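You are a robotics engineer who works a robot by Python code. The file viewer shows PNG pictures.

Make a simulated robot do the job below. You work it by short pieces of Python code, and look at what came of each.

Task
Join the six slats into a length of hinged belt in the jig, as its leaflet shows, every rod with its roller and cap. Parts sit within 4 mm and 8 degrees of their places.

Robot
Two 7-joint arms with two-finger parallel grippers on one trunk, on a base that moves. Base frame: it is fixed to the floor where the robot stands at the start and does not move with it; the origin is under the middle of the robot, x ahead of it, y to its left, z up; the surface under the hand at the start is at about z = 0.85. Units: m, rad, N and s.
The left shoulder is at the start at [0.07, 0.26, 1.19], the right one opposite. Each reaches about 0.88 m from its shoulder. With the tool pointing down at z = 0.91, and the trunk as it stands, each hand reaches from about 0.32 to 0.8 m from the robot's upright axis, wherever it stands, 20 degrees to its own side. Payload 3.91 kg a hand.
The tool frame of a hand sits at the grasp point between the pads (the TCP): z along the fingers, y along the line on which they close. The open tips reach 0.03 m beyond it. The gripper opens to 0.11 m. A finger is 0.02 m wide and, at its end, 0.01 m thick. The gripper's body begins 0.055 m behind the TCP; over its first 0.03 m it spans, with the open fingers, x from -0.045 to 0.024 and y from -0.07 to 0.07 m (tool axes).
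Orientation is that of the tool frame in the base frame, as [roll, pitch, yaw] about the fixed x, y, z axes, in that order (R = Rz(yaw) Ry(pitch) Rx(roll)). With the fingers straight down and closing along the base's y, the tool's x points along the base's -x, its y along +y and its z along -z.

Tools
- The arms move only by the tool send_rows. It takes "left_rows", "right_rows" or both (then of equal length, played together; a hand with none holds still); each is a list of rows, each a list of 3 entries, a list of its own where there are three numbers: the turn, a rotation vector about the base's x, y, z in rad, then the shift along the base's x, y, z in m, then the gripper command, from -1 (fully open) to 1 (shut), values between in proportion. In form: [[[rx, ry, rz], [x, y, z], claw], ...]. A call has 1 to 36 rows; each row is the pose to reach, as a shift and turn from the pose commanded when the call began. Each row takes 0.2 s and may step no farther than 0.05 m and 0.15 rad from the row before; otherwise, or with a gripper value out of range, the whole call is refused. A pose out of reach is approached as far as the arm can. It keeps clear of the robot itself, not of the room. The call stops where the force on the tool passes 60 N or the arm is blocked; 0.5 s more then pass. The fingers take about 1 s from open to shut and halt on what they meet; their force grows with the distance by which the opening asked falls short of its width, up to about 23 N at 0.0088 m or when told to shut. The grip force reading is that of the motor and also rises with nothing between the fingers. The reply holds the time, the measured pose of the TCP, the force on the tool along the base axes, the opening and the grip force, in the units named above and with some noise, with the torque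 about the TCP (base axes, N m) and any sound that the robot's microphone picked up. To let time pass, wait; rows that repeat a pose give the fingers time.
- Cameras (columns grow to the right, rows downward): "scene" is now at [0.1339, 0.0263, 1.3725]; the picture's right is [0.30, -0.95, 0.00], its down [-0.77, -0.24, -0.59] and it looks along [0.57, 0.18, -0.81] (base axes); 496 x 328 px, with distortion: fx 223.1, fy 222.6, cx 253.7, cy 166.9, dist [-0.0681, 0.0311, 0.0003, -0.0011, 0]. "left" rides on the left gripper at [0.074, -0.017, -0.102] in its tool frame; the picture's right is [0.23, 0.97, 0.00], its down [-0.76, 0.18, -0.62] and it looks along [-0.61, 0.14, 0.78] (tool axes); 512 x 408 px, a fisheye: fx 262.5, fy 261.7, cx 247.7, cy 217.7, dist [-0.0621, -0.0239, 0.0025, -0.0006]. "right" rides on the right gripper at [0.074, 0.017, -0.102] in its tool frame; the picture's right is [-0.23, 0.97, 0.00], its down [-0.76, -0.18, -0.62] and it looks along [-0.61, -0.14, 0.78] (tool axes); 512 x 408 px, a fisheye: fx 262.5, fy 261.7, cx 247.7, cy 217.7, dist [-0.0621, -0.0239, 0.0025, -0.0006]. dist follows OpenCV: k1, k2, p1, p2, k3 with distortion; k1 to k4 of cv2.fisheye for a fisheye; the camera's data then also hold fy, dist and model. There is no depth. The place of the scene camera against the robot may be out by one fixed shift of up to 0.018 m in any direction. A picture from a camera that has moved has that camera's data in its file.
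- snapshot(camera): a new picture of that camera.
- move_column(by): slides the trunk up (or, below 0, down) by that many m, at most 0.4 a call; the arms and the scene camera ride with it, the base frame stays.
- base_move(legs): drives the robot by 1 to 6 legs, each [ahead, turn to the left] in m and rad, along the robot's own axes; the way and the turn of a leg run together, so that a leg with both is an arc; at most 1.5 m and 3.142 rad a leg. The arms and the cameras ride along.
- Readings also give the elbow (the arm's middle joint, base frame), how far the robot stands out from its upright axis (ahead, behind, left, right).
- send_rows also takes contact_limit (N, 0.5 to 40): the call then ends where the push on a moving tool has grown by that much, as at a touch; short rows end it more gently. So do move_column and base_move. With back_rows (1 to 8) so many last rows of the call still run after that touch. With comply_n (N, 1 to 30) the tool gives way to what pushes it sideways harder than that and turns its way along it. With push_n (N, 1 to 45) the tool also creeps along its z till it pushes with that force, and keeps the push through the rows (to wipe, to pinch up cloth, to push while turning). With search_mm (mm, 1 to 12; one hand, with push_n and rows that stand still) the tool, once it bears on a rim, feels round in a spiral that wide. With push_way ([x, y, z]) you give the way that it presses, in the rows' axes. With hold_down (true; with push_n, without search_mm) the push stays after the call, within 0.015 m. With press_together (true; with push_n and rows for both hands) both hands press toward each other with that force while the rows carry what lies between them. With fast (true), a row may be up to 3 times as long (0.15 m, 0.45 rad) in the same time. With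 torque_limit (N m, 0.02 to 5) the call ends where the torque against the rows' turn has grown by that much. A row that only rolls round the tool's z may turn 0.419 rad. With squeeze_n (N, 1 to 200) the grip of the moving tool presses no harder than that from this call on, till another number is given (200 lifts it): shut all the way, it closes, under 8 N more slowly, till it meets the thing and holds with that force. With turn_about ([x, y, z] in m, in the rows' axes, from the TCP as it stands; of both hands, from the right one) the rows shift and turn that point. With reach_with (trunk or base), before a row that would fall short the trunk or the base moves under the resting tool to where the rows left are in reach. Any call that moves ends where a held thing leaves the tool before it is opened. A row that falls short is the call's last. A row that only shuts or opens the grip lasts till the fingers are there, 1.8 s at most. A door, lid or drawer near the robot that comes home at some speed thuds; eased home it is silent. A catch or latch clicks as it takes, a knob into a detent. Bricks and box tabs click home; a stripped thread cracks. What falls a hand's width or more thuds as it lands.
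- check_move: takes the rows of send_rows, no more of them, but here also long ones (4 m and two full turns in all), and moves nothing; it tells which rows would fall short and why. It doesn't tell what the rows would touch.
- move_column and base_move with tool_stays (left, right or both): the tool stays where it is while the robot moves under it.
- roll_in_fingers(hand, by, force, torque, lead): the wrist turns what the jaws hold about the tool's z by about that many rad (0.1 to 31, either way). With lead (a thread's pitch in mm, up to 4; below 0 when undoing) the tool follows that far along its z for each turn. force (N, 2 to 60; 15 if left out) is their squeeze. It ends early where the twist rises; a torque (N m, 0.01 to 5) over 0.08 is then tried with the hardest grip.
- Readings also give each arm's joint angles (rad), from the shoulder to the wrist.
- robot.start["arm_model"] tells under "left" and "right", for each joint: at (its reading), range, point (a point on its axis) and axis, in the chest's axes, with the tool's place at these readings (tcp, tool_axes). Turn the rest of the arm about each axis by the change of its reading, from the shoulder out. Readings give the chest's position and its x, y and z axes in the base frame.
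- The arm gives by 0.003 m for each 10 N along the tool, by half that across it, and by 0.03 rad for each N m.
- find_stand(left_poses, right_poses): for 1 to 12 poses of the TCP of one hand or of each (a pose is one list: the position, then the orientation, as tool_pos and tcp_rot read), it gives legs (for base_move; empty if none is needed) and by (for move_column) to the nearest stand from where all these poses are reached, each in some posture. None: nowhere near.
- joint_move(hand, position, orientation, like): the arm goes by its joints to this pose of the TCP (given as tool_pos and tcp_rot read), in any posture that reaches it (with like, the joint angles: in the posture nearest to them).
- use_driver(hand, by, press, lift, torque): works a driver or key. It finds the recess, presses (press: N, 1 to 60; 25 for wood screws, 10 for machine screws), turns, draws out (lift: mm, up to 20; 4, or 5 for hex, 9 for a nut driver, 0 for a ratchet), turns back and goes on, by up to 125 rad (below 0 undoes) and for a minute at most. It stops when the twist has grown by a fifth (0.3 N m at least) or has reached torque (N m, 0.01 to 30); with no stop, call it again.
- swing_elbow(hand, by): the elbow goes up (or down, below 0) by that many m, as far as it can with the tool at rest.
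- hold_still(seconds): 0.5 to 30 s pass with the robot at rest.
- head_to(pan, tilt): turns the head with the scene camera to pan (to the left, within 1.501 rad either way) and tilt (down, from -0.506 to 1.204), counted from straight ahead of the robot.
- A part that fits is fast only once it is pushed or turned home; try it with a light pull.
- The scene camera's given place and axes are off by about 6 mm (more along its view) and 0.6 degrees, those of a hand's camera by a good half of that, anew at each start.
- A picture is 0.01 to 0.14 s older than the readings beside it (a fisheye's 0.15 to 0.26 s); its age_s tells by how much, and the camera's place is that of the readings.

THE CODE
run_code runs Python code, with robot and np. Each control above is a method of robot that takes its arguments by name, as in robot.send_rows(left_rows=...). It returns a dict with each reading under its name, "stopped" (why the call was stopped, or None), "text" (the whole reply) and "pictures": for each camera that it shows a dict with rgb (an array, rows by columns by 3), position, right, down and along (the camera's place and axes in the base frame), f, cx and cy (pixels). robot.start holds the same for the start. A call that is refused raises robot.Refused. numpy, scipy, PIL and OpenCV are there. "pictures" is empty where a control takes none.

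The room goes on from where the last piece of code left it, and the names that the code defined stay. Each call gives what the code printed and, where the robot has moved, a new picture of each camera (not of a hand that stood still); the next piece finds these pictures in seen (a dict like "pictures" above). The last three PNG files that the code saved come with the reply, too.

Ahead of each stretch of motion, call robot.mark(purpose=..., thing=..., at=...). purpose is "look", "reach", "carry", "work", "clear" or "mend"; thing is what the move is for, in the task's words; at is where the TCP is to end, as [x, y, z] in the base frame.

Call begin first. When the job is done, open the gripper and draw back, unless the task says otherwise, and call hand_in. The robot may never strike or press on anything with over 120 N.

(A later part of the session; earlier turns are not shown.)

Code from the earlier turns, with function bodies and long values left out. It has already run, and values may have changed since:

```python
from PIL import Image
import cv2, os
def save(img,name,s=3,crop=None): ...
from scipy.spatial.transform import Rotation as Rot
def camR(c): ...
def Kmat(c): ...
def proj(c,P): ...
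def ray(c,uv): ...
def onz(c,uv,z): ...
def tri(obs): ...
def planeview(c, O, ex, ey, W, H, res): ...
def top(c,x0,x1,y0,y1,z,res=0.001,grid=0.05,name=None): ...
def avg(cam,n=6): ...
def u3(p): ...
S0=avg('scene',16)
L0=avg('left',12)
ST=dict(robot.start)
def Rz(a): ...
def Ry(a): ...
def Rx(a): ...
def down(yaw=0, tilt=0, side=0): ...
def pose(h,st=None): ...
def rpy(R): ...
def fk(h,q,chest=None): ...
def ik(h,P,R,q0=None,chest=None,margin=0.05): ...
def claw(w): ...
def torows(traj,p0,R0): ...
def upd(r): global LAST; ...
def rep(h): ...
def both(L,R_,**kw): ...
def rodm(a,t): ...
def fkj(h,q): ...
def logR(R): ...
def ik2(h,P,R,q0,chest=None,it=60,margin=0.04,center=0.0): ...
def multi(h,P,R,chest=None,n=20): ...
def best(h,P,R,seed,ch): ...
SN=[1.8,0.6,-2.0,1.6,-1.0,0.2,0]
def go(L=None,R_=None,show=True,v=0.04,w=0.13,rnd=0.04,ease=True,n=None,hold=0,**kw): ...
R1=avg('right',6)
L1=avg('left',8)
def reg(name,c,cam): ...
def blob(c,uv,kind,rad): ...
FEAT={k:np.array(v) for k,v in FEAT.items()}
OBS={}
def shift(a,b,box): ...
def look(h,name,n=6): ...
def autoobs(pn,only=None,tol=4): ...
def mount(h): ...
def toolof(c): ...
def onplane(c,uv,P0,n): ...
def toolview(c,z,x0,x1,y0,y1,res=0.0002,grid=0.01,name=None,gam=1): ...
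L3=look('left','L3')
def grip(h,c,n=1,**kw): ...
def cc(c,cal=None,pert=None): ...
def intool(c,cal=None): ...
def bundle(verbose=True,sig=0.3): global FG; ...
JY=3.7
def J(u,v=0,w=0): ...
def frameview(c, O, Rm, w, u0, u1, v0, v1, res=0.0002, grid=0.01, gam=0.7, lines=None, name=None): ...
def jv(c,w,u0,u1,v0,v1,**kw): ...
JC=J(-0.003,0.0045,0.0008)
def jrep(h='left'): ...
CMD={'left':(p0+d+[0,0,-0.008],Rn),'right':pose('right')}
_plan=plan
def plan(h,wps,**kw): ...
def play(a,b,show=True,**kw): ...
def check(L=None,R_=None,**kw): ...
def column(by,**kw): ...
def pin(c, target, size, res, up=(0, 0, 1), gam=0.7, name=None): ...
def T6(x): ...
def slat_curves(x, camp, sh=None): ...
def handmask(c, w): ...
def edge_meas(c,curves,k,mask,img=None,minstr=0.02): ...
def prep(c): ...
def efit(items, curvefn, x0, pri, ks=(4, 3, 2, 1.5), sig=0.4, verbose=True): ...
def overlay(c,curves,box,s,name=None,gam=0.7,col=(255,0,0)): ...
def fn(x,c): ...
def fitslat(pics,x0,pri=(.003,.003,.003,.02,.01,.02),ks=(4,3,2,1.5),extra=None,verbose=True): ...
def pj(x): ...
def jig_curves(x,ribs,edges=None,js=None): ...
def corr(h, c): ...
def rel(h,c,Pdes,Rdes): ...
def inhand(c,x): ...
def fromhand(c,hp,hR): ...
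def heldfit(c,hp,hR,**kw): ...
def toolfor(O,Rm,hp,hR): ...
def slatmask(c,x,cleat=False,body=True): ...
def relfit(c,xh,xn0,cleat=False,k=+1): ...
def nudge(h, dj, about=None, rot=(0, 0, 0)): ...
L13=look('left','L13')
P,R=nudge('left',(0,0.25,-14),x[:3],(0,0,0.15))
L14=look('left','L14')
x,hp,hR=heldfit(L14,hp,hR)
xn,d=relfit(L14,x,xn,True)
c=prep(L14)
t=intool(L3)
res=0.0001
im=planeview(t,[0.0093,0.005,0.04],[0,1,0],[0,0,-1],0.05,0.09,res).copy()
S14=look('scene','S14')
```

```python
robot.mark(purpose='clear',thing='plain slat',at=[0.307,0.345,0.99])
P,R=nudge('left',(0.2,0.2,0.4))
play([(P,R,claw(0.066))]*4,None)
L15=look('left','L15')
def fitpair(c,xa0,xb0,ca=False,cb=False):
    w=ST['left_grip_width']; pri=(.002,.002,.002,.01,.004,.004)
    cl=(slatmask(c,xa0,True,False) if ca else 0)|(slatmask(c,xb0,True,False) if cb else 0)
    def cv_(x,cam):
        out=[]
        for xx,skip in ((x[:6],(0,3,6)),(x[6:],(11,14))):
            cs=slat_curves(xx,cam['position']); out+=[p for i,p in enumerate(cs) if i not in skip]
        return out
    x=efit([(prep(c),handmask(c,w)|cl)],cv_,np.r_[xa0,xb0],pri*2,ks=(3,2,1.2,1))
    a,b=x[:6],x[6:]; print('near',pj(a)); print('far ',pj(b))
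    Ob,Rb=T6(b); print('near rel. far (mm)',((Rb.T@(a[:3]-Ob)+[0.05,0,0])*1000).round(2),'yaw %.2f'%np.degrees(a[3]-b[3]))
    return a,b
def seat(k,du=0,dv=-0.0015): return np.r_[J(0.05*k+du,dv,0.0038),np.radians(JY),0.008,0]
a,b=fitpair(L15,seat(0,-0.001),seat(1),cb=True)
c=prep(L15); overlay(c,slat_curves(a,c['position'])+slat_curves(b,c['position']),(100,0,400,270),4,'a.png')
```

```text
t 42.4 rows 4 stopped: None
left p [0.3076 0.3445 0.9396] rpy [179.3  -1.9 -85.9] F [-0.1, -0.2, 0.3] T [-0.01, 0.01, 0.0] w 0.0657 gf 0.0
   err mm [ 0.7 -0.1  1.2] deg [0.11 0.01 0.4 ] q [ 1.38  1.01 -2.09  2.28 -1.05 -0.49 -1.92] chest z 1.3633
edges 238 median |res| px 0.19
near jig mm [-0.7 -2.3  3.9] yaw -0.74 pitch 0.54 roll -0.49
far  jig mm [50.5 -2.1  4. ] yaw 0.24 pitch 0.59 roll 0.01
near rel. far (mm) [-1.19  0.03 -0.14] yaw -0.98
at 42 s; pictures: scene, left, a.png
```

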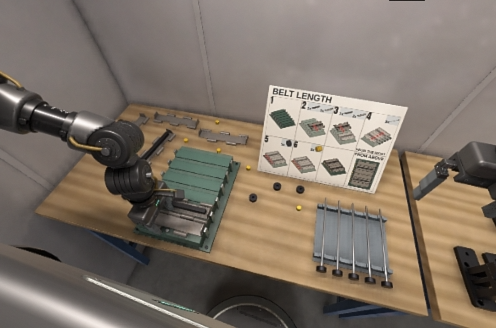

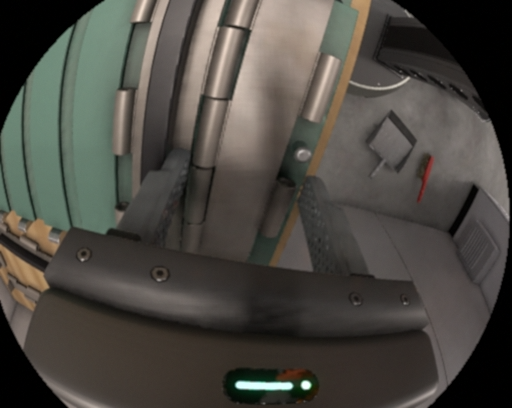

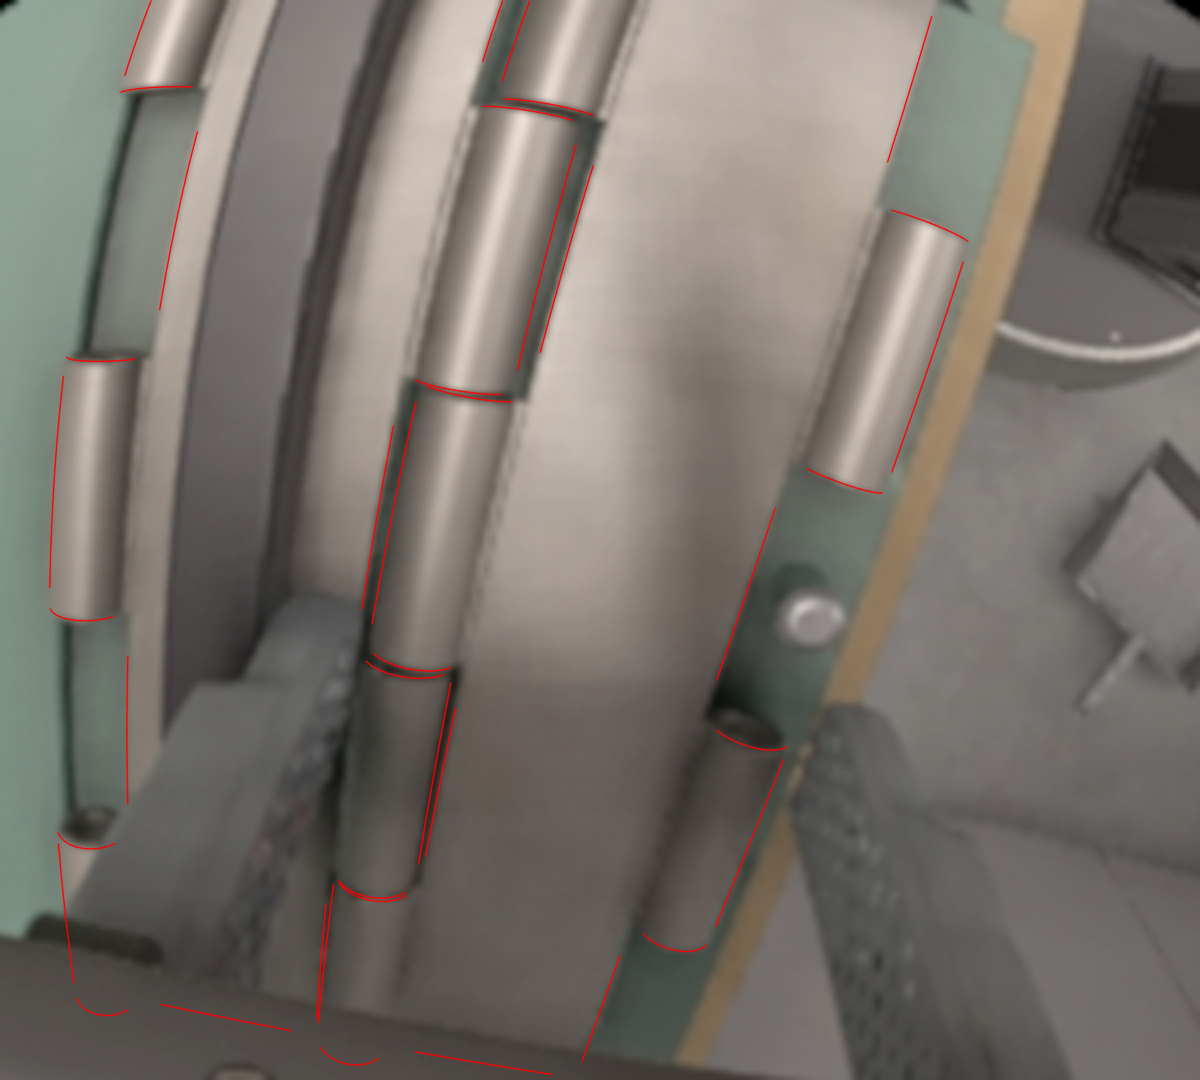

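```python
pt,Rt=toolof(L15); Rj=Rz(JY)
print('tool',Rj.T@(pt-JC)*1000,'tips mid',Rj.T@(pt+Rt@[0,0.0008,0.03]-JC)*1000)
for x_,nm in((a,'A'),(b,'F')):
    O,Rm=T6(x_); print(nm,[ (Rj.T@(O+Rm@[0,v,0]-JC)*1000).round(1) for v in(-0.1,0.025,0.1)])
def fitjig(c,ribs,mask=None,edges=None):
    m=handmask(c,ST[c['cam']+'_grip_width'] if c['cam']!='scene' else 0)|(mask if mask is not None else 0)
    x=efit([(prep(c),m)],lambda x,cam: jig_curves(x,ribs,edges),np.r_[JC,np.radians(JY),0,0],(.002,.002,.002,.01,.004,.004),ks=(2.5,1.5,1,1)); print('jig',pj(x)); return x
xj=fitjig(L15,[2,3,4,5],slatmask(L15,b,True),edges=[(2,1),(3,1),(4,1),(2,-1)])
```

```text
tool [ 0.5194 18.3042 38.1499] tips mid [-0.6477 17.2177  8.1816]
A [array([  -2. , -102.3,    2.9]), array([-0.4, 22.7,  4.1]), array([ 0.6, 97.7,  4.8])]
F [array([  50.9, -102.1,    3. ]), array([50.4, 22.9,  4.3]), array([50.1, 97.9,  5. ])]
edges 57 median |res| px 0.09
jig jig mm [-0.2 -1.1  0.2] yaw -0.18 pitch 0.05 roll -0.65
at 42 s; pictures: none, as the robot has not moved
```

```python
robot.mark(purpose='mend',thing='first slat, to line up its knuckles',at=[0.309,0.345,0.938])
P,R=nudge('left',(1.7,0,-1.2))
play([(P,R,claw(0.0628))]*4,None)
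L16=look('left','L16'); a,b=fitpair(L16,a,b,cb=True)
pt,Rt=toolof(L16); print('tips mid',Rj.T@(pt+Rt@[0,0.0008,0.03]-JC)*1000)
c=prep(L16); overlay(c,slat_curves(a,c['position'])+slat_curves(b,c['position']),(100,0,400,270),4,'a.png')
```

```text
t 43.3 rows 4 stopped: None
left p [0.3079 0.3436 0.9376] rpy [179.5  -2.1 -85.9] F [-0.1, -1.2, 2.8] T [0.04, -0.12, 0.01] w 0.0628 gf 0.1
   err mm [-0.7 -1.1  0.4] deg [ 0.01 -0.17  0.41] q [ 1.38  1.01 -2.09  2.28 -1.05 -0.49 -1.92] chest z 1.3633
edges 231 median |res| px 0.18
near jig mm [-0.1 -1.3  2.8] yaw -0.68 pitch 0.49 roll -0.47
far  jig mm [51.2 -1.2  2.3] yaw 0.27 pitch 0.39 roll -1.08
near rel. far (mm) [-1.31  0.07  1.46] yaw -0.95
tips mid [ 0.7966 18.0633  6.8896]
at 43 s; pictures: scene, left, a.png
```

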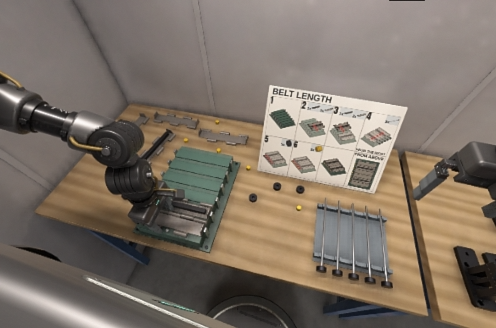

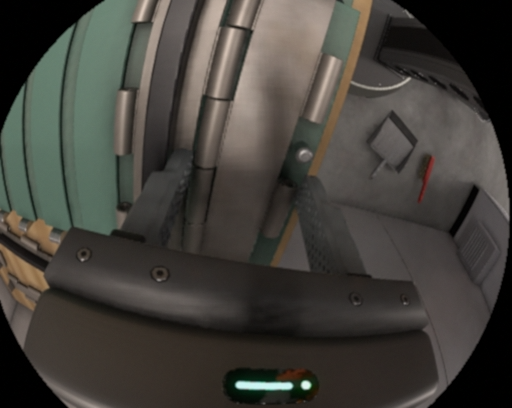

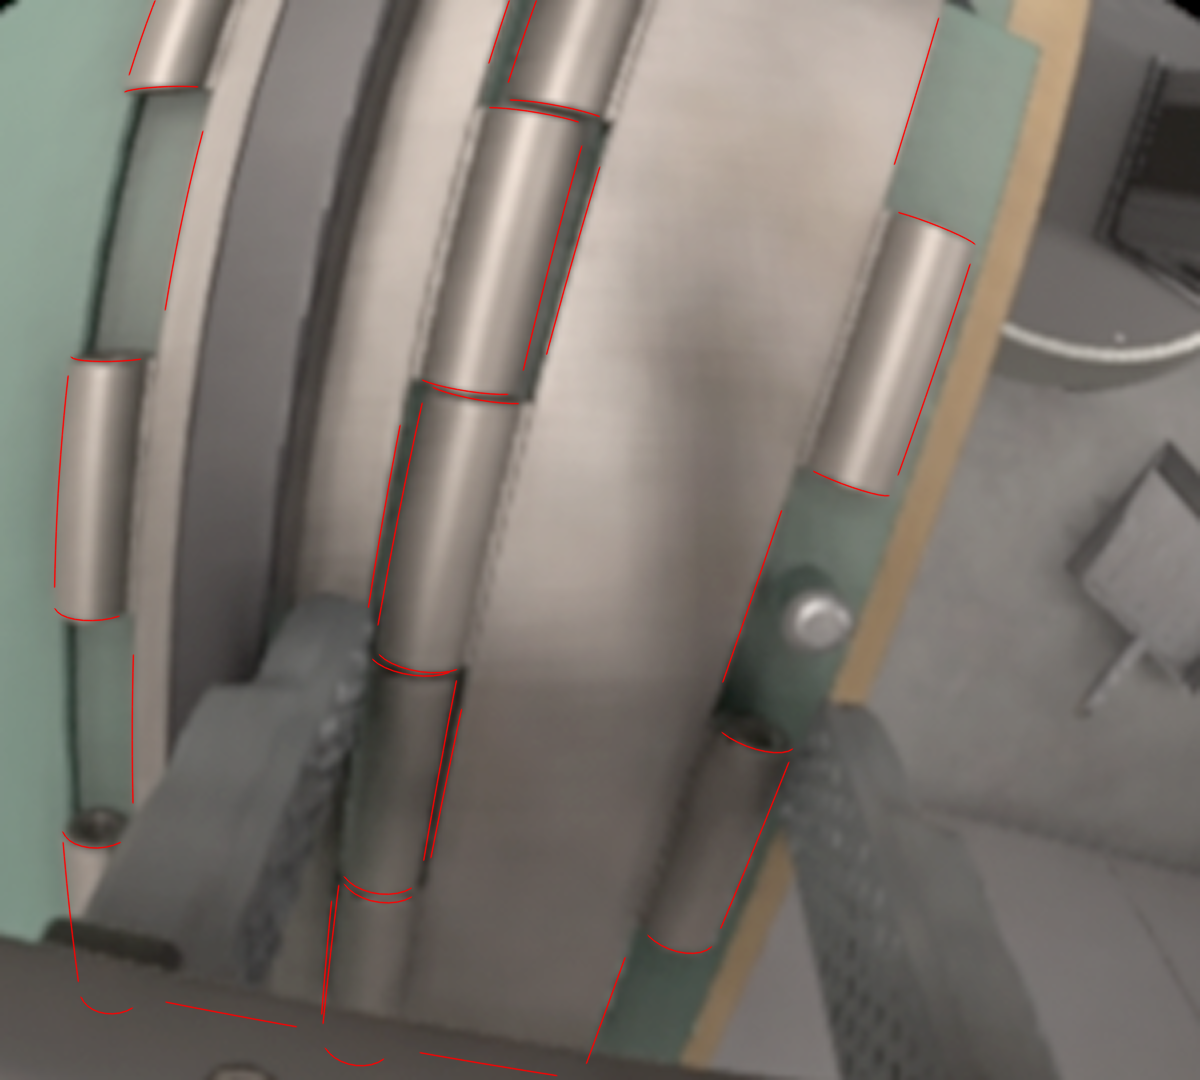

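```python
P,R=nudge('left',(0.3,0,0.5))
play([(P,R,claw(0.056))]*5,None,squeeze_n=5)
L17=look('left','L17'); a,b=fitpair(L17,a,b,cb=True)
pt,Rt=toolof(L17); print('tips mid',Rj.T@(pt+Rt@[0,0.0008,0.03]-JC)*1000)
c=prep(L17); overlay(c,slat_curves(a,c['position'])+slat_curves(b,c['position']),(100,0,400,270),4,'a.png')
```

```text
t 44.7 rows 5 stopped: None
left p [0.308  0.3436 0.9378] rpy [179.6  -2.  -85.9] F [0.1, -1.2, 0.9] T [-0.02, -0.06, 0.03] w 0.0612 gf 3.3
   err mm [-0.9 -1.1  0.1] deg [ 0.07 -0.22  0.47] q [ 1.38  1.01 -2.09  2.28 -1.05 -0.49 -1.92] chest z 1.3633
edges 226 median |res| px 0.14
near jig mm [ 0.4 -1.3  3. ] yaw -0.19 pitch 0.24 roll -0.53
far  jig mm [50.5 -1.2  2.1] yaw 0.11 pitch 0.41 roll -1.23
near rel. far (mm) [-0.06 -0.06  1.89] yaw -0.30
tips mid [ 0.9124 17.9729  7.0515]
at 45 s; pictures: scene, a.png
```

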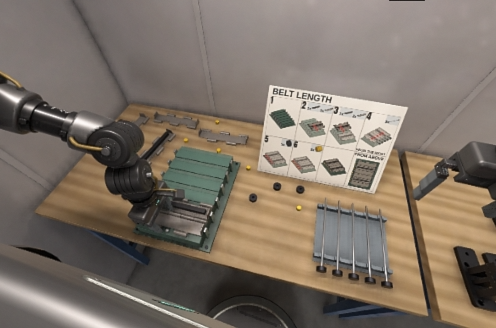

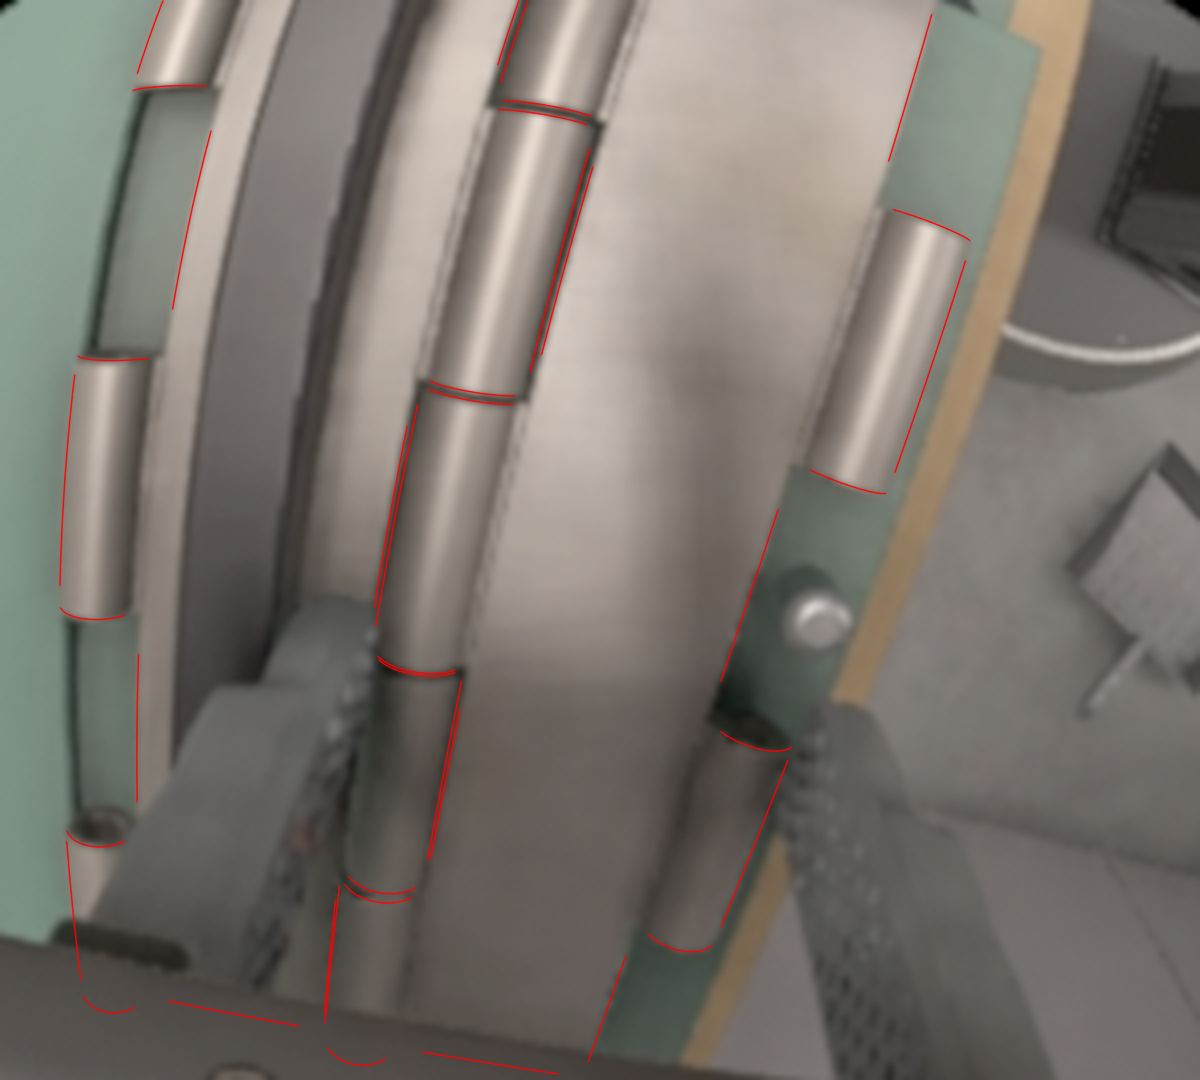

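```python
for nm,c,pts in (('L1',L1,[(385,132),(372,295),(150,440),(0,560),(200,165),(0,240)]),('R1',R1,[(535,690),(500,810),(700,650),(690,790),(650,660),(635,790)])):
    o=cc(c)
    for p in pts:
        r=ray(o,u3(p)); print(nm,p,'cam',o['position'][:2],'dy/dx %.3f'%(r[1]/r[0]),'y at x=0: %.3f'%(o['position'][1]-o['position'][0]*r[1]/r[0]),'x at z=.3: %.3f'%onz(o,u3(p),0.3)[0])
def reachable(h,P,R,ch,seed=SN): 
    b=best(h,P,R,seed,ch); return '%.3f/m%.2f'%(b[0],-b[1])
for bx in (0.08,0.10,0.12):
  for z in (1.12,1.17,1.22):
    print(bx,z,[reachable('left',P,R,[bx,0,z]) for P,R in (([0.60,0.715,0.882],down(180)),([0.748,0.535,0.882],down(94)),([0.713,0.35,0.882],down(96)))])
  for z in (1.25,1.30,1.36):
    print(bx,z,[reachable('left',J(0.05*k,0.025,0.06),down(94),[bx,0,z]) for k in (2,3,4,5)])
RR=look('right','R4'); save(RR['rgb'],'a.png',3,(100,150,400,280))
```

```text
L1 (385, 132) cam [0.3725 0.1201] dy/dx 0.013 y at x=0: 0.115 x at z=.3: -0.028
L1 (372, 295) cam [0.3725 0.1201] dy/dx 0.534 y at x=0: -0.079 x at z=.3: -0.024
L1 (150, 440) cam [0.3725 0.1201] dy/dx 0.513 y at x=0: -0.071 x at z=.3: -0.437
L1 (0, 560) cam [0.3725 0.1201] dy/dx 0.464 y at x=0: -0.053 x at z=.3: -1.110
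L1 (200, 165) cam [0.3725 0.1201] dy/dx 0.000 y at x=0: 0.120 x at z=.3: -0.326
L1 (0, 240) cam [0.3725 0.1201] dy/dx -0.046 y at x=0: 0.137 x at z=.3: -1.041
R1 (535, 690) cam [ 0.4934 -0.2879] dy/dx -0.698 y at x=0: 0.056 x at z=.3: -0.160
R1 (500, 810) cam [ 0.4934 -0.2879] dy/dx -0.703 y at x=0: 0.059 x at z=.3: -0.407
R1 (700, 650) cam [ 0.4934 -0.2879] dy/dx -0.317 y at x=0: -0.131 x at z=.3: -0.142
R1 (690, 790) cam [ 0.4934 -0.2879] dy/dx -0.320 y at x=0: -0.130 x at z=.3: -0.417
R1 (650, 660) cam [ 0.4934 -0.2879] dy/dx -0.429 y at x=0: -0.076 x at z=.3: -0.143
R1 (635, 790) cam [ 0.4934 -0.2879] dy/dx -0.425 y at x=0: -0.078 x at z=.3: -0.399
0.08 1.12 ['0.010/m0.04', '0.037/m0.04', '0.000/m0.25']
0.08 1.17 ['0.002/m0.04', '0.028/m0.04', '0.000/m0.29']
0.08 1.22 ['0.001/m0.04', '0.028/m0.04', '0.000/m0.34']
0.08 1.25 ['0.007/m0.04', '0.000/m0.19', '0.000/m0.31', '0.000/m0.25']
0.08 1.3 ['0.000/m0.09', '0.000/m0.26', '0.000/m0.28', '0.000/m0.27']
0.08 1.36 ['0.000/m0.22', '0.000/m0.31', '0.000/m0.32', '0.000/m0.34']
0.1 1.12 ['0.000/m0.07', '0.005/m0.04', '0.000/m0.25']
0.1 1.17 ['0.000/m0.16', '0.001/m0.04', '0.000/m0.28']
0.1 1.22 ['0.000/m0.28', '0.003/m0.04', '0.000/m0.33']
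0.1 1.25 ['0.027/m0.04', '0.000/m0.12', '0.000/m0.30', '0.000/m0.27']
0.1 1.3 ['0.002/m0.04', '0.000/m0.19', '0.000/m0.30', '0.000/m0.26']
0.1 1.36 ['0.000/m0.16', '0.000/m0.30', '0.000/m0.32', '0.000/m0.33']
0.12 1.12 ['0.000/m0.15', '0.000/m0.06', '0.000/m0.24']
0.12 1.17 ['0.000/m0.21', '0.000/m0.12', '0.000/m0.27']
0.12 1.22 ['0.000/m0.25', '0.000/m0.14', '0.000/m0.32']
0.12 1.25 ['0.047/m0.04', '0.000/m0.04', '0.000/m0.23', '0.000/m0.30']
0.12 1.3 ['0.020/m0.04', '0.000/m0.13', '0.000/m0.29', '0.000/m0.26']
0.12 1.36 ['0.000/m0.11', '0.000/m0.25', '0.000/m0.31', '0.000/m0.33']
at 45 s; pictures: a.png
```

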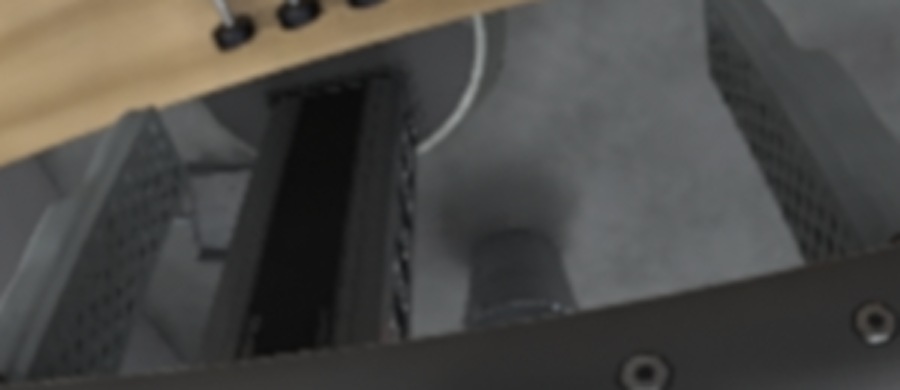

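```python
print('leaflet top left',tri([(cc(S0),np.array([273.5,25.8])),(cc(L0),np.array([36.8,299.8]))]))
print('leaflet top right',tri([(cc(S0),np.array([449.6,47.0])),(cc(S14),np.array([408.5,106.5]))]))
print(reachable('left',[0.713,0.35,0.882],down(96),[0.115,0,1.36]))
robot.mark(purpose='clear',thing='plain slat',at=[0.33,0.345,0.99])
P,R=nudge('left',(0,0,0.3))
tr=[(P,R,claw(0.065))]*2+_plan('left',[(P+[0,0,0.03],R,claw(0.065)),(P+[0.03,0,0.06],down(95),claw(0.08))],p0=P,R0=R,c0=claw(0.065),v=0.02,rnd=0.012)
play(tr,None,squeeze_n=200)
```

```text
leaflet top left (array([0.7408, 0.1547, 1.1151]), [array([ 0. , -0.3]), array([ 0.1, -0.3])])
leaflet top right (array([ 0.7882, -0.2665,  1.1071]), [array([0.1, 0. ]), array([-0.1, -0. ])])
0.000/m0.49
t 47.2 rows 8 stopped: None
left p [0.3377 0.3421 0.9986] rpy [-179.7    0.1  -84.9] F [0.3, 0.1, -0.4] T [0.02, 0.0, -0.01] w 0.0835 gf 0.1
   err mm [-1.2 -2.6  0.6] deg [ 0.08 -0.26  0.09] q [ 1.56  0.98 -2.04  2.35 -1.22 -0.34 -1.74] chest z 1.3633
at 47 s; pictures: scene, left
```

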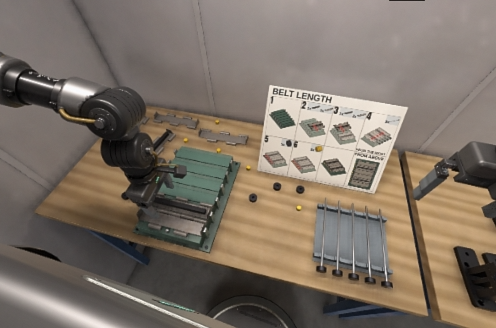

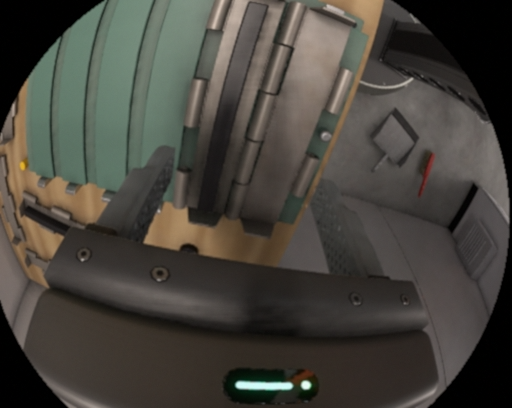

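```python
L18=look('left','L18'); a,b=fitpair(L18,seat(0),seat(1),cb=True)
robot.mark(purpose='reach',thing='far plain slat',at=[0.711,0.347,0.882])
b4={h:pose(h) for h in CMD}
r=robot.base_move(legs=[[0.115,0.0]]); upd(r); print(r['text'])
for h in CMD: CMD[h]=pose(h)
```

```text
edges 340 median |res| px 0.21
near jig mm [-0.6 -1.8  2. ] yaw -0.41 pitch 0.68 roll -0.11
far  jig mm [50.5 -1.6  1.9] yaw 0.03 pitch 0.18 roll -1.60
near rel. far (mm) [-1.06 -0.24  1.56] yaw -0.45
clock: 48.9
left_tool_pos: [0.4579, 0.3444, 0.9986]
left_tcp_rot: [-3.139, 0.0, -1.48]
left_contact_force: [1.0, 0.4, 0.2]
left_wrist_torque: [-0.01, 0.02, 0.02]
left_grip_width: 0.0804
left_finger_force: 0.0
left_joint angles: [1.559, 0.984, -2.04, 2.351, -1.222, -0.339, -1.744]
left_elbow: [0.4173, 0.5607, 1.3486]
right_tool_pos: [0.5415, -0.2683, 1.1941]
right_tcp_rot: [3.141, 0.001, 0.016]
right_contact_force: [0.5, 0.2, 0.3]
right_wrist_torque: [0.01, 0.02, 0.02]
right_grip_width: 0.1102
right_finger_force: 0.0
right_joint angles: [2.176, 0.696, -2.066, 2.262, -1.215, 0.297, -0.082]
right_elbow: [0.4525, -0.4788, 1.5274]
trunk travel left (down, up): [-0.874, 0.066]
robot x, y, heading: [0.117, 0.0, -0.003]
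stands out: [0.526, 0.284, 0.635, 0.559]
chest position: [0.1214, 0.0005, 1.3649]
chest axes: [[1.0, 0.0013, -0.003], [-0.0013, 1.0, -0.0001], [0.003, 0.0001, 1.0]]
head pan, tilt: [0.3, 0.935]
at 49 s; pictures: scene, right, left
```

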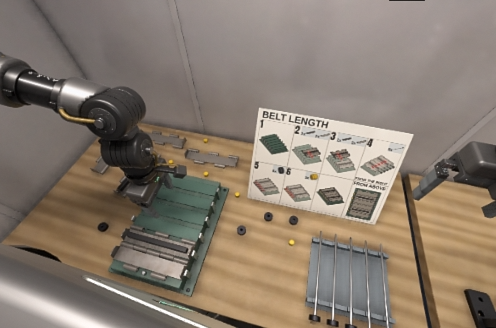

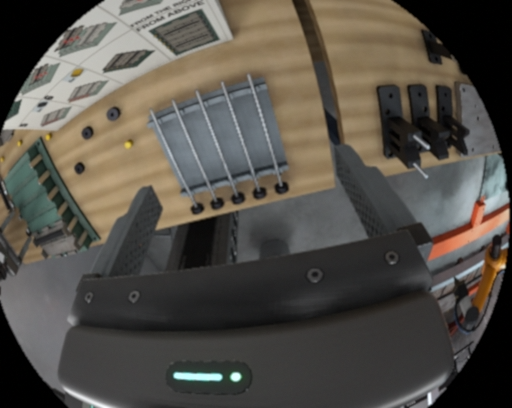

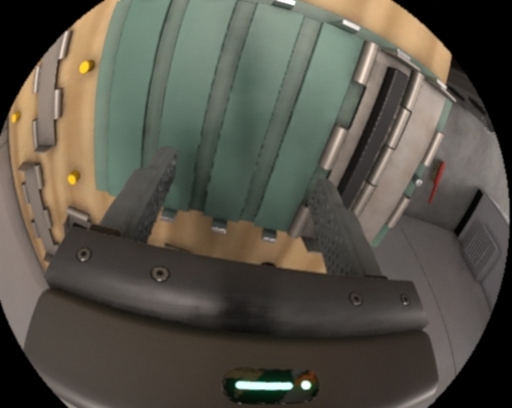

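```python
L19=look('left','L19')
ims=[jv(c,0.008,0.005,0.045,-0.11,0.11,res=0.00015,grid=0.01) for c in (L17,L18,L19)]
Image.fromarray(np.vstack(ims)).save('a.png')
xj=fitjig(L19,[2,3,4,5],slatmask(L19,b,True),edges=[(2,1),(3,1),(4,1),(3,-1),(4,-1),(5,-1)])
autoobs('L19',['c3','c4'],tol=8); print([(f,(proj(cc(L19),FEAT[f])-OBS[('L19',f)]).round(1)) for f in('c3','c4') if ('L19',f) in OBS])
```

```text
edges 186 median |res| px 0.25
jig jig mm [2.8 0.2 0.1] yaw 0.01 pitch 0.25 roll 0.49
L19 [('c3', np.float64(3.8)), ('c4', np.float64(2.2))]
[('c3', array([ 1.1, -3.6])), ('c4', array([-0.1, -2.2]))]
at 49 s; pictures: a.png
```

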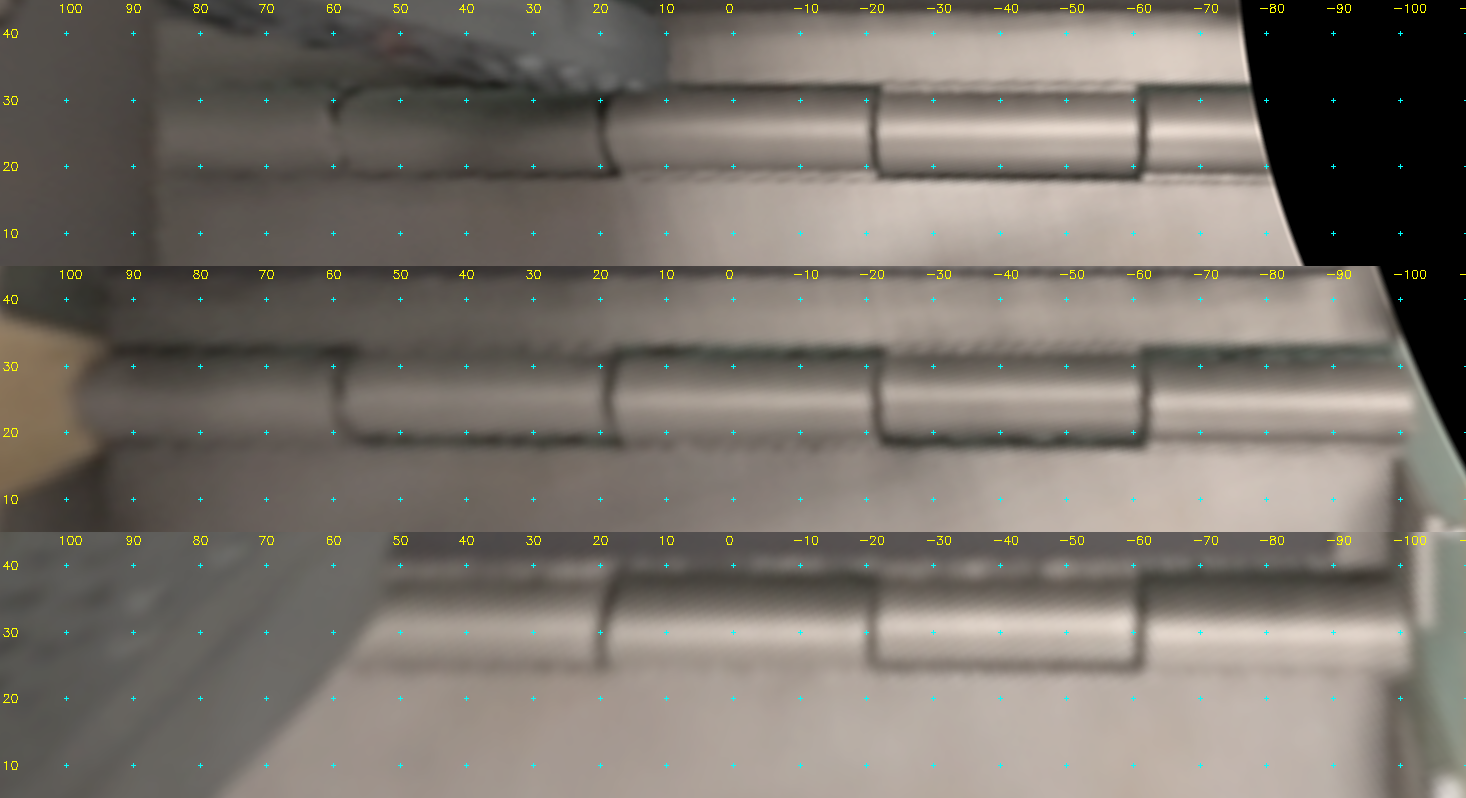

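```python
for k in [k for k in OBS if k[0] in('L19','L9')]: del OBS[k]
OFF=np.array([0.0025,0.001,0]); JC=JC+OFF
for f in FEAT: FEAT[f]=FEAT[f]+OFF
wl=[([0.66,0.348,0.985],down(96)),([0.7134,0.348,0.925],down(96),claw(0.08))]
if check(L=wl):
    go(L=wl,hold=2)
    L20=look('left','L20'); xD=fitslat([(L20,0.08)],[0.7155,0.328,0.855,np.radians(6),0,0],ks=(8,6,4,3,2,1.5),pri=(.005,.005,.002,.03,.01,.01)); print(xD[:3],np.degrees(xD[3:]))
    c=prep(L20); overlay(c,slat_curves(xD,c['position']),(100,0,400,270),3,'a.png')
```

```text
9 rows: every row is in reach
t 51.4 rows 11 stopped: None
left p [0.7085 0.3517 0.9265] rpy [-179.9    0.   -83.8] F [0.0, -0.6, -1.0] T [0.02, 0.0, -0.01] w 0.0804 gf 0.1
   err mm [-4.9  3.7  1.5] deg [ 0.01 -0.09  0.18] q [ 1.43  0.55 -2.01  1.15 -1.05  0.09 -2.39] chest z 1.3665
edges 201 median |res| px 0.16
[0.7113 0.3315 0.8539] [ 6.2964  0.1607 -0.2648]
at 51 s; pictures: scene, right, left, a.png
```

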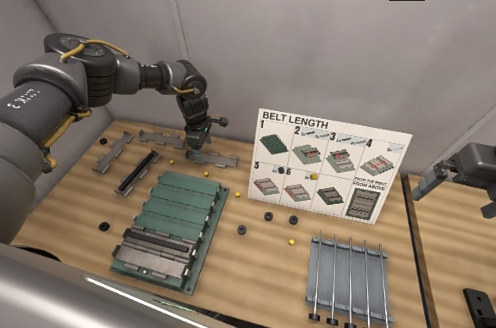

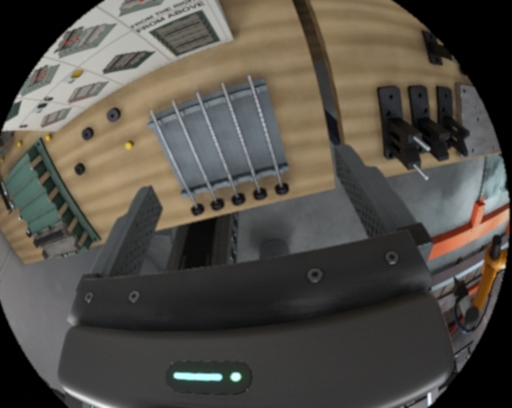

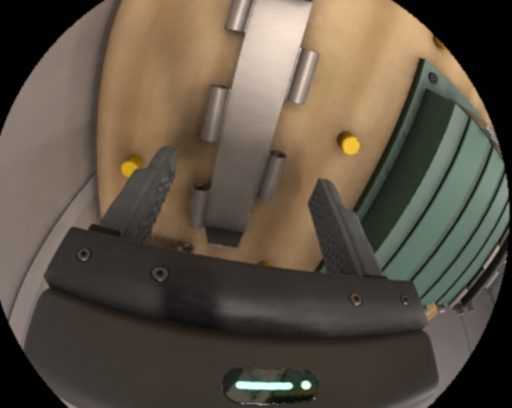

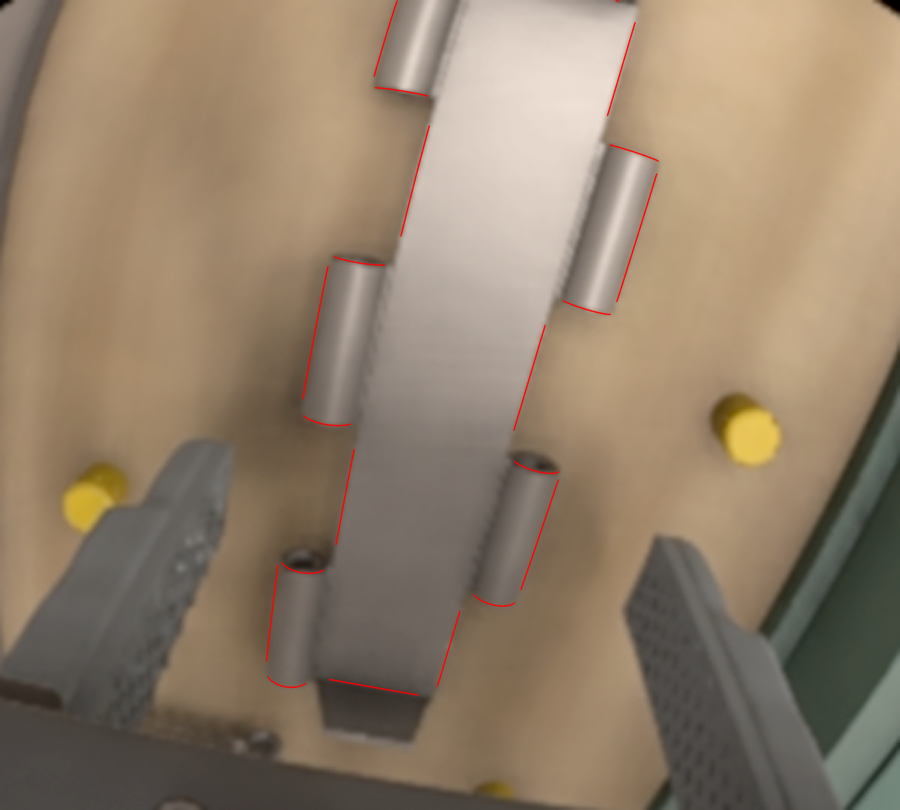

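```python
JC=JC-OFF
for f in FEAT: FEAT[f]=FEAT[f]-OFF
def anchor(h,c=None):
    p=pose(h)[0] if c is None else (pose(h)[0]+toolof(c)[0])/2
    CMD[h]=(p,CMD[h][1])
anchor('left',L20); anchor('right')
def pick_slat(c,x,side,z=0.8815):
    O,Rm=T6(x); P=O+Rm[:,1]*0.02*side; P[2]=z
    P[:2]+=(CMD['left'][0]-toolof(c)[0])[:2]
    yaw=np.degrees(x[3])+90*side
    go(L=[(P+[0,0,0.02],down(yaw)),(P,None,claw(0.074))],v=0.015,rnd=0.01)
    grip('left',1.0)
pick_slat(L20,xD,1)
L21=look('left','L21'); x=fitslat([(L21,ST['left_grip_width'])],xD); hp,hR=inhand(L21,x); print('in hand',hp*1000)
```

```text
t 52.6 rows 5 stopped: None
left p [0.7105 0.3497 0.8804] rpy [-179.8    0.1  -83.8] F [-0.1, -0.2, -0.6] T [0.04, 0.03, 0.02] w 0.0743 gf 0.0
   err mm [ 1.2 -2.2 -1.1] deg [ 0.14 -0.19 -0.12] q [ 1.34  0.49 -2.03  1.01 -0.97  0.1  -2.43] chest z 1.3665
t 54.1 stopped None
left p [0.7109 0.3497 0.8804] rpy [-179.7    0.1  -83.9] F [-0.4, -0.5, -0.1] T [-0.06, -0.02, -0.05] w 0.0627 gf 22.8
edges 151 median |res| px 0.25
in hand [17.8039  1.2791 26.1892]
at 54 s; pictures: scene, left
```

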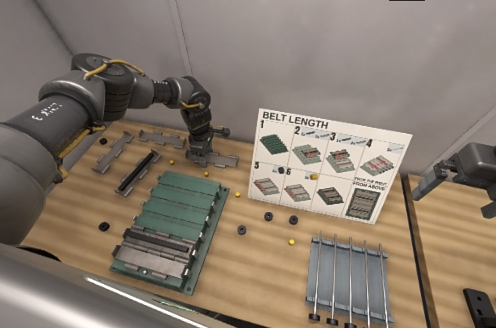

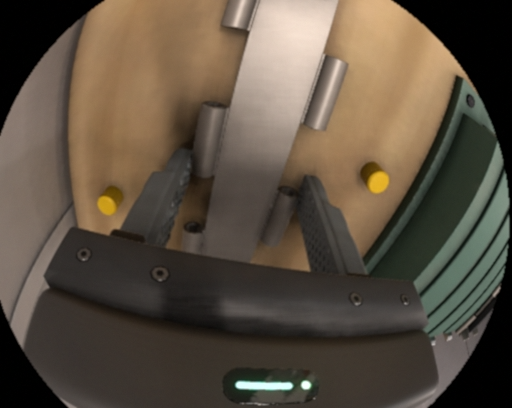

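```python
def predicted(hp,side=1,droop=2.0):
    base=np.array([[0,-1,0],[-1,0,0],[0,0,-1.]]) if side==1 else np.array([[0,1,0],[1,0,0],[0,0,-1.]])
    return hp+[0,0,0.0012],Ry(-droop)@base
hp,hR=predicted(hp)
robot.mark(purpose='carry',thing='plain slat to the third bed of the jig',at=J(0.1,0.017,0.037).tolist())
Ph,Rh=toolfor(J(0.1005,-0.0015,0.024),Rz(JY),hp,hR)
p=CMD['left'][0]
wl=[(p+[0,0,0.04],None),([0.67,0.35,0.975],Rh),(Ph+[0.02,0,0.022],Rh),(Ph,Rh)]
if check(L=wl):
    go(L=wl,hold=3,rnd=0.02,v=0.035)
    L22=look('left','L22'); x,hp,hR=heldfit(L22,hp,hR,ks=(5,4,3,2,1.5)); xn,d=relfit(L22,x,seat(1),True,k=-1)
    c=prep(L22); overlay(c,slat_curves(x,c['position'])+slat_curves(xn,c['position']),(150,0,450,270),4,'a.png')
```

```text
11 rows: every row is in reach
t 58.0 rows 16 stopped: None
left p [0.4123 0.3494 0.9495] rpy [-179.9   -1.9  -86.1] F [-0.4, 0.4, -3.9] T [0.08, 0.02, -0.02] w 0.0627 gf 22.7
   err mm [ 4.7  0.1 -2.1] deg [ 0.12 -0.08  0.19] q [ 1.36  1.05 -2.06  2.34 -1.09 -0.52 -1.9 ] chest z 1.367
edges 136 median |res| px 0.23
in hand [17.7  1.4 26.8] turn deg [ 1.05 -2.48  0.59]
edges 70 median |res| px 0.13
held jig mm [102.7  -2.   22.7] yaw -0.34 pitch 0.56 roll -1.10
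nbr  jig mm [49.2 -0.5  2.9] yaw -0.14 pitch 0.58 roll 0.02
held rel. to its seat mm [ 3.56 -1.24 19.81] yaw -0.20
at 58 s; pictures: scene, left, a.png
```

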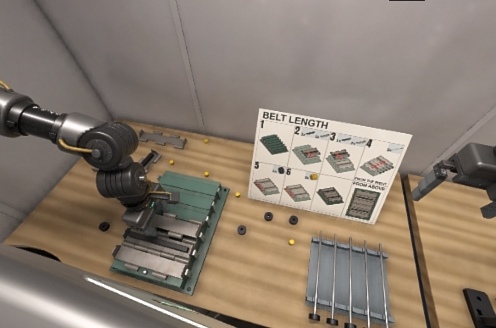

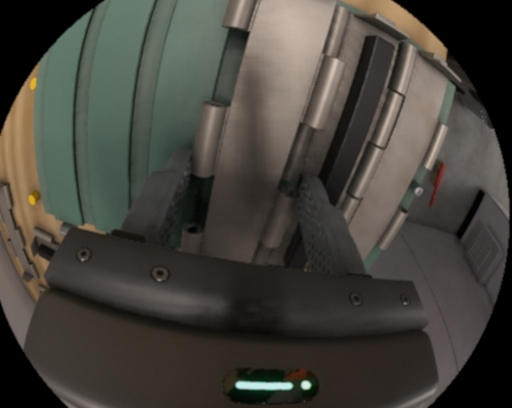

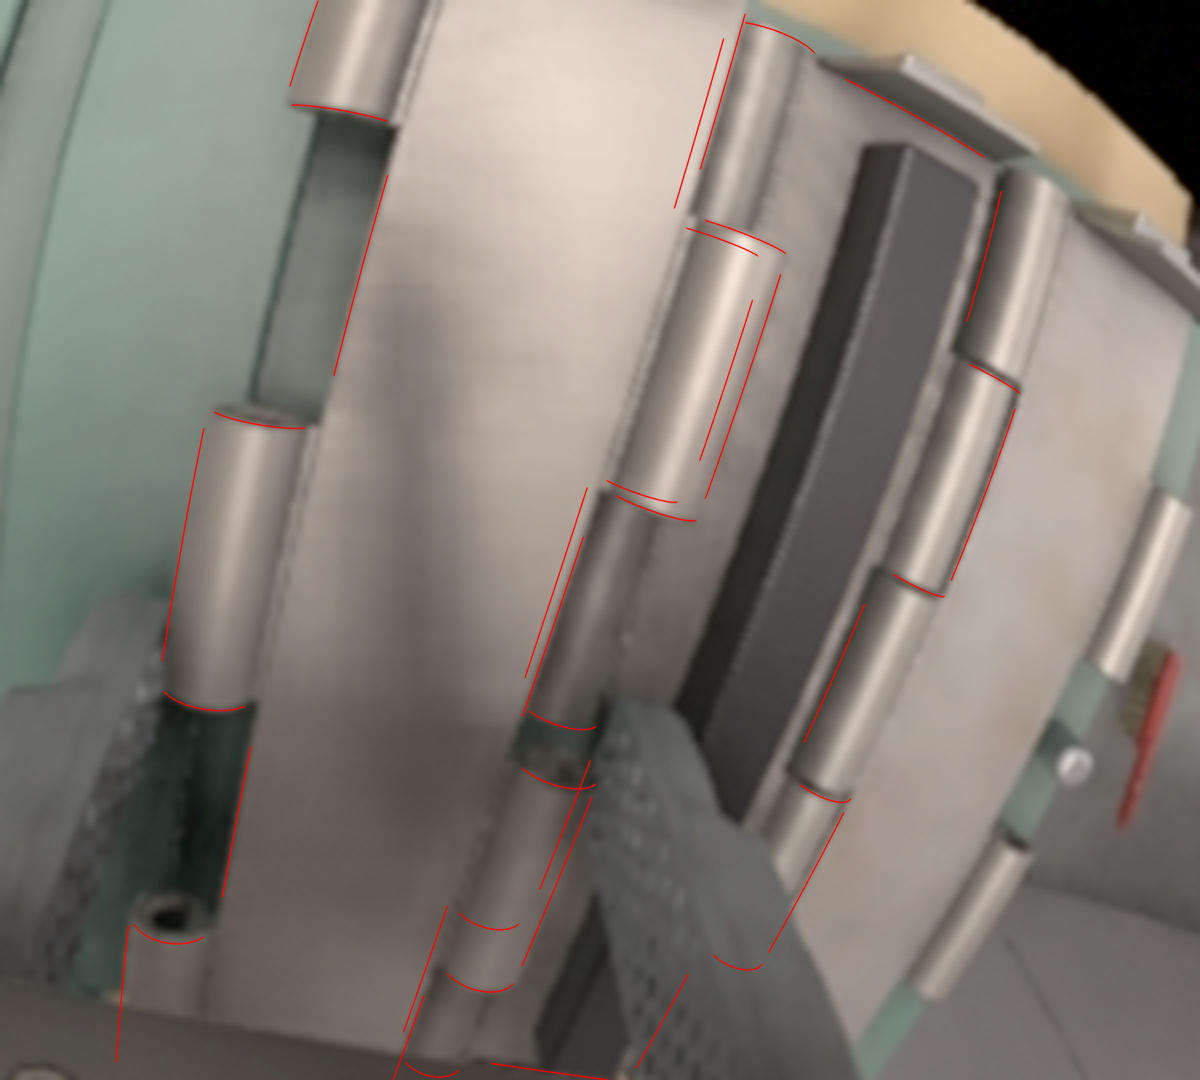

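```python
P,R=nudge('left',(-3.5,1.25,-4),x[:3],(0,0,0.2))
go(L=[(P,R)],v=0.003,hold=3)
L23=look('left','L23'); x,hp,hR=heldfit(L23,hp,hR); xn,d=relfit(L23,x,xn,True,k=-1)
c=prep(L23); overlay(c,slat_curves(x,c['position'])+slat_curves(xn,c['position']),(250,0,400,270),4,'a.png')
```

```text
t 59.5 rows 7 stopped: None
left p [0.407  0.3479 0.9467] rpy [-179.9   -2.1  -86.1] F [-0.4, -1.2, -3.2] T [0.06, 0.01, 0.05] w 0.0627 gf 22.5
   err mm [ 3.1 -2.4 -0.9] deg [-0.11 -0.16 -0.01] q [ 1.35  1.05 -2.06  2.34 -1.08 -0.53 -1.91] chest z 1.367
edges 131 median |res| px 0.20
in hand [17.6  1.4 27.2] turn deg [ 1.85 -3.14  0.65]
edges 68 median |res| px 0.15
held jig mm [98.6 -1.5 18.3] yaw -0.43 pitch 1.23 roll -1.85
nbr  jig mm [48.5 -0.8  3. ] yaw -0.30 pitch 0.75 roll 0.08
held rel. to its seat mm [ 0.07 -0.32 15.42] yaw -0.13
at 60 s; pictures: scene, left, a.png
```

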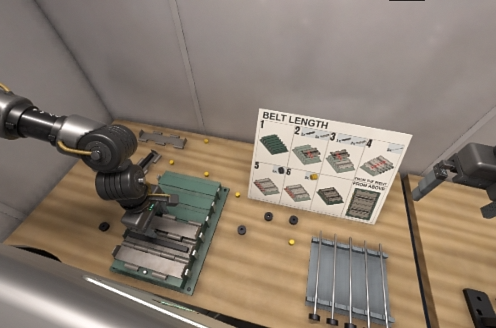

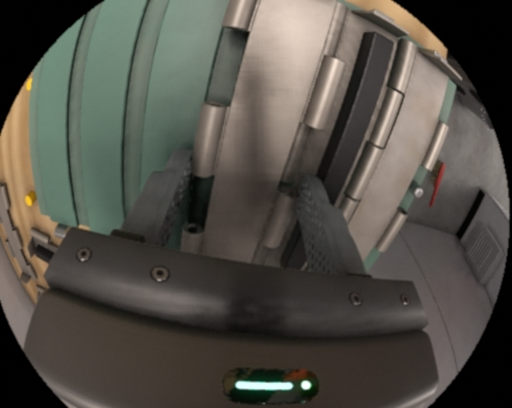

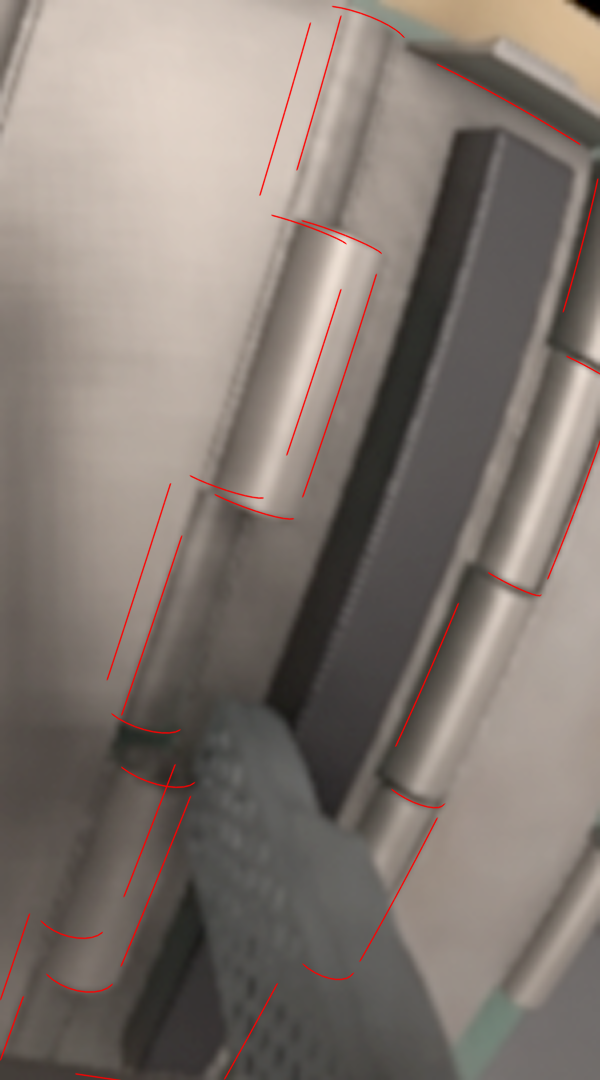

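```python
P,R=nudge('left',(0,0.35,-8.6),x[:3],(-0.4,0,0.1))
go(L=[(P,R)],v=0.002,hold=2,contact_limit=5)
L24=look('left','L24'); x,hp,hR=heldfit(L24,hp,hR); xn,d=relfit(L24,x,xn,True,k=-1)
jv(L24,0.008,0.01,0.14,-0.11,0.09,res=0.00017,name='a.png')
```

```text
t 61.0 rows 8 stopped: stopped in row 5 (left hand): the force on the tool changed by as much as was asked; the commanded pose now li
left p [0.408  0.3483 0.9417] rpy [-179.9   -1.9  -86.2] F [-1.3, -0.3, -2.5] T [0.06, 0.03, 0.0] w 0.0627 gf 23.2
   err mm [ 4.1 -2.6  2.9] deg [ 0.46 -0.06 -0.17] q [ 1.33  1.05 -2.06  2.33 -1.07 -0.54 -1.92] chest z 1.3669
edges 129 median |res| px 0.19
in hand [17.6  1.4 26.9] turn deg [ 1.27 -2.61  0.57]
edges 59 median |res| px 0.10
held jig mm [99.8 -0.9 15.3] yaw -0.39 pitch 0.67 roll -1.39
nbr  jig mm [50.  -0.2  3. ] yaw -0.36 pitch 0.81 roll 0.14
held rel. to its seat mm [-0.2  -0.28 12.37] yaw -0.03
at 61 s; pictures: scene, left, a.png
```

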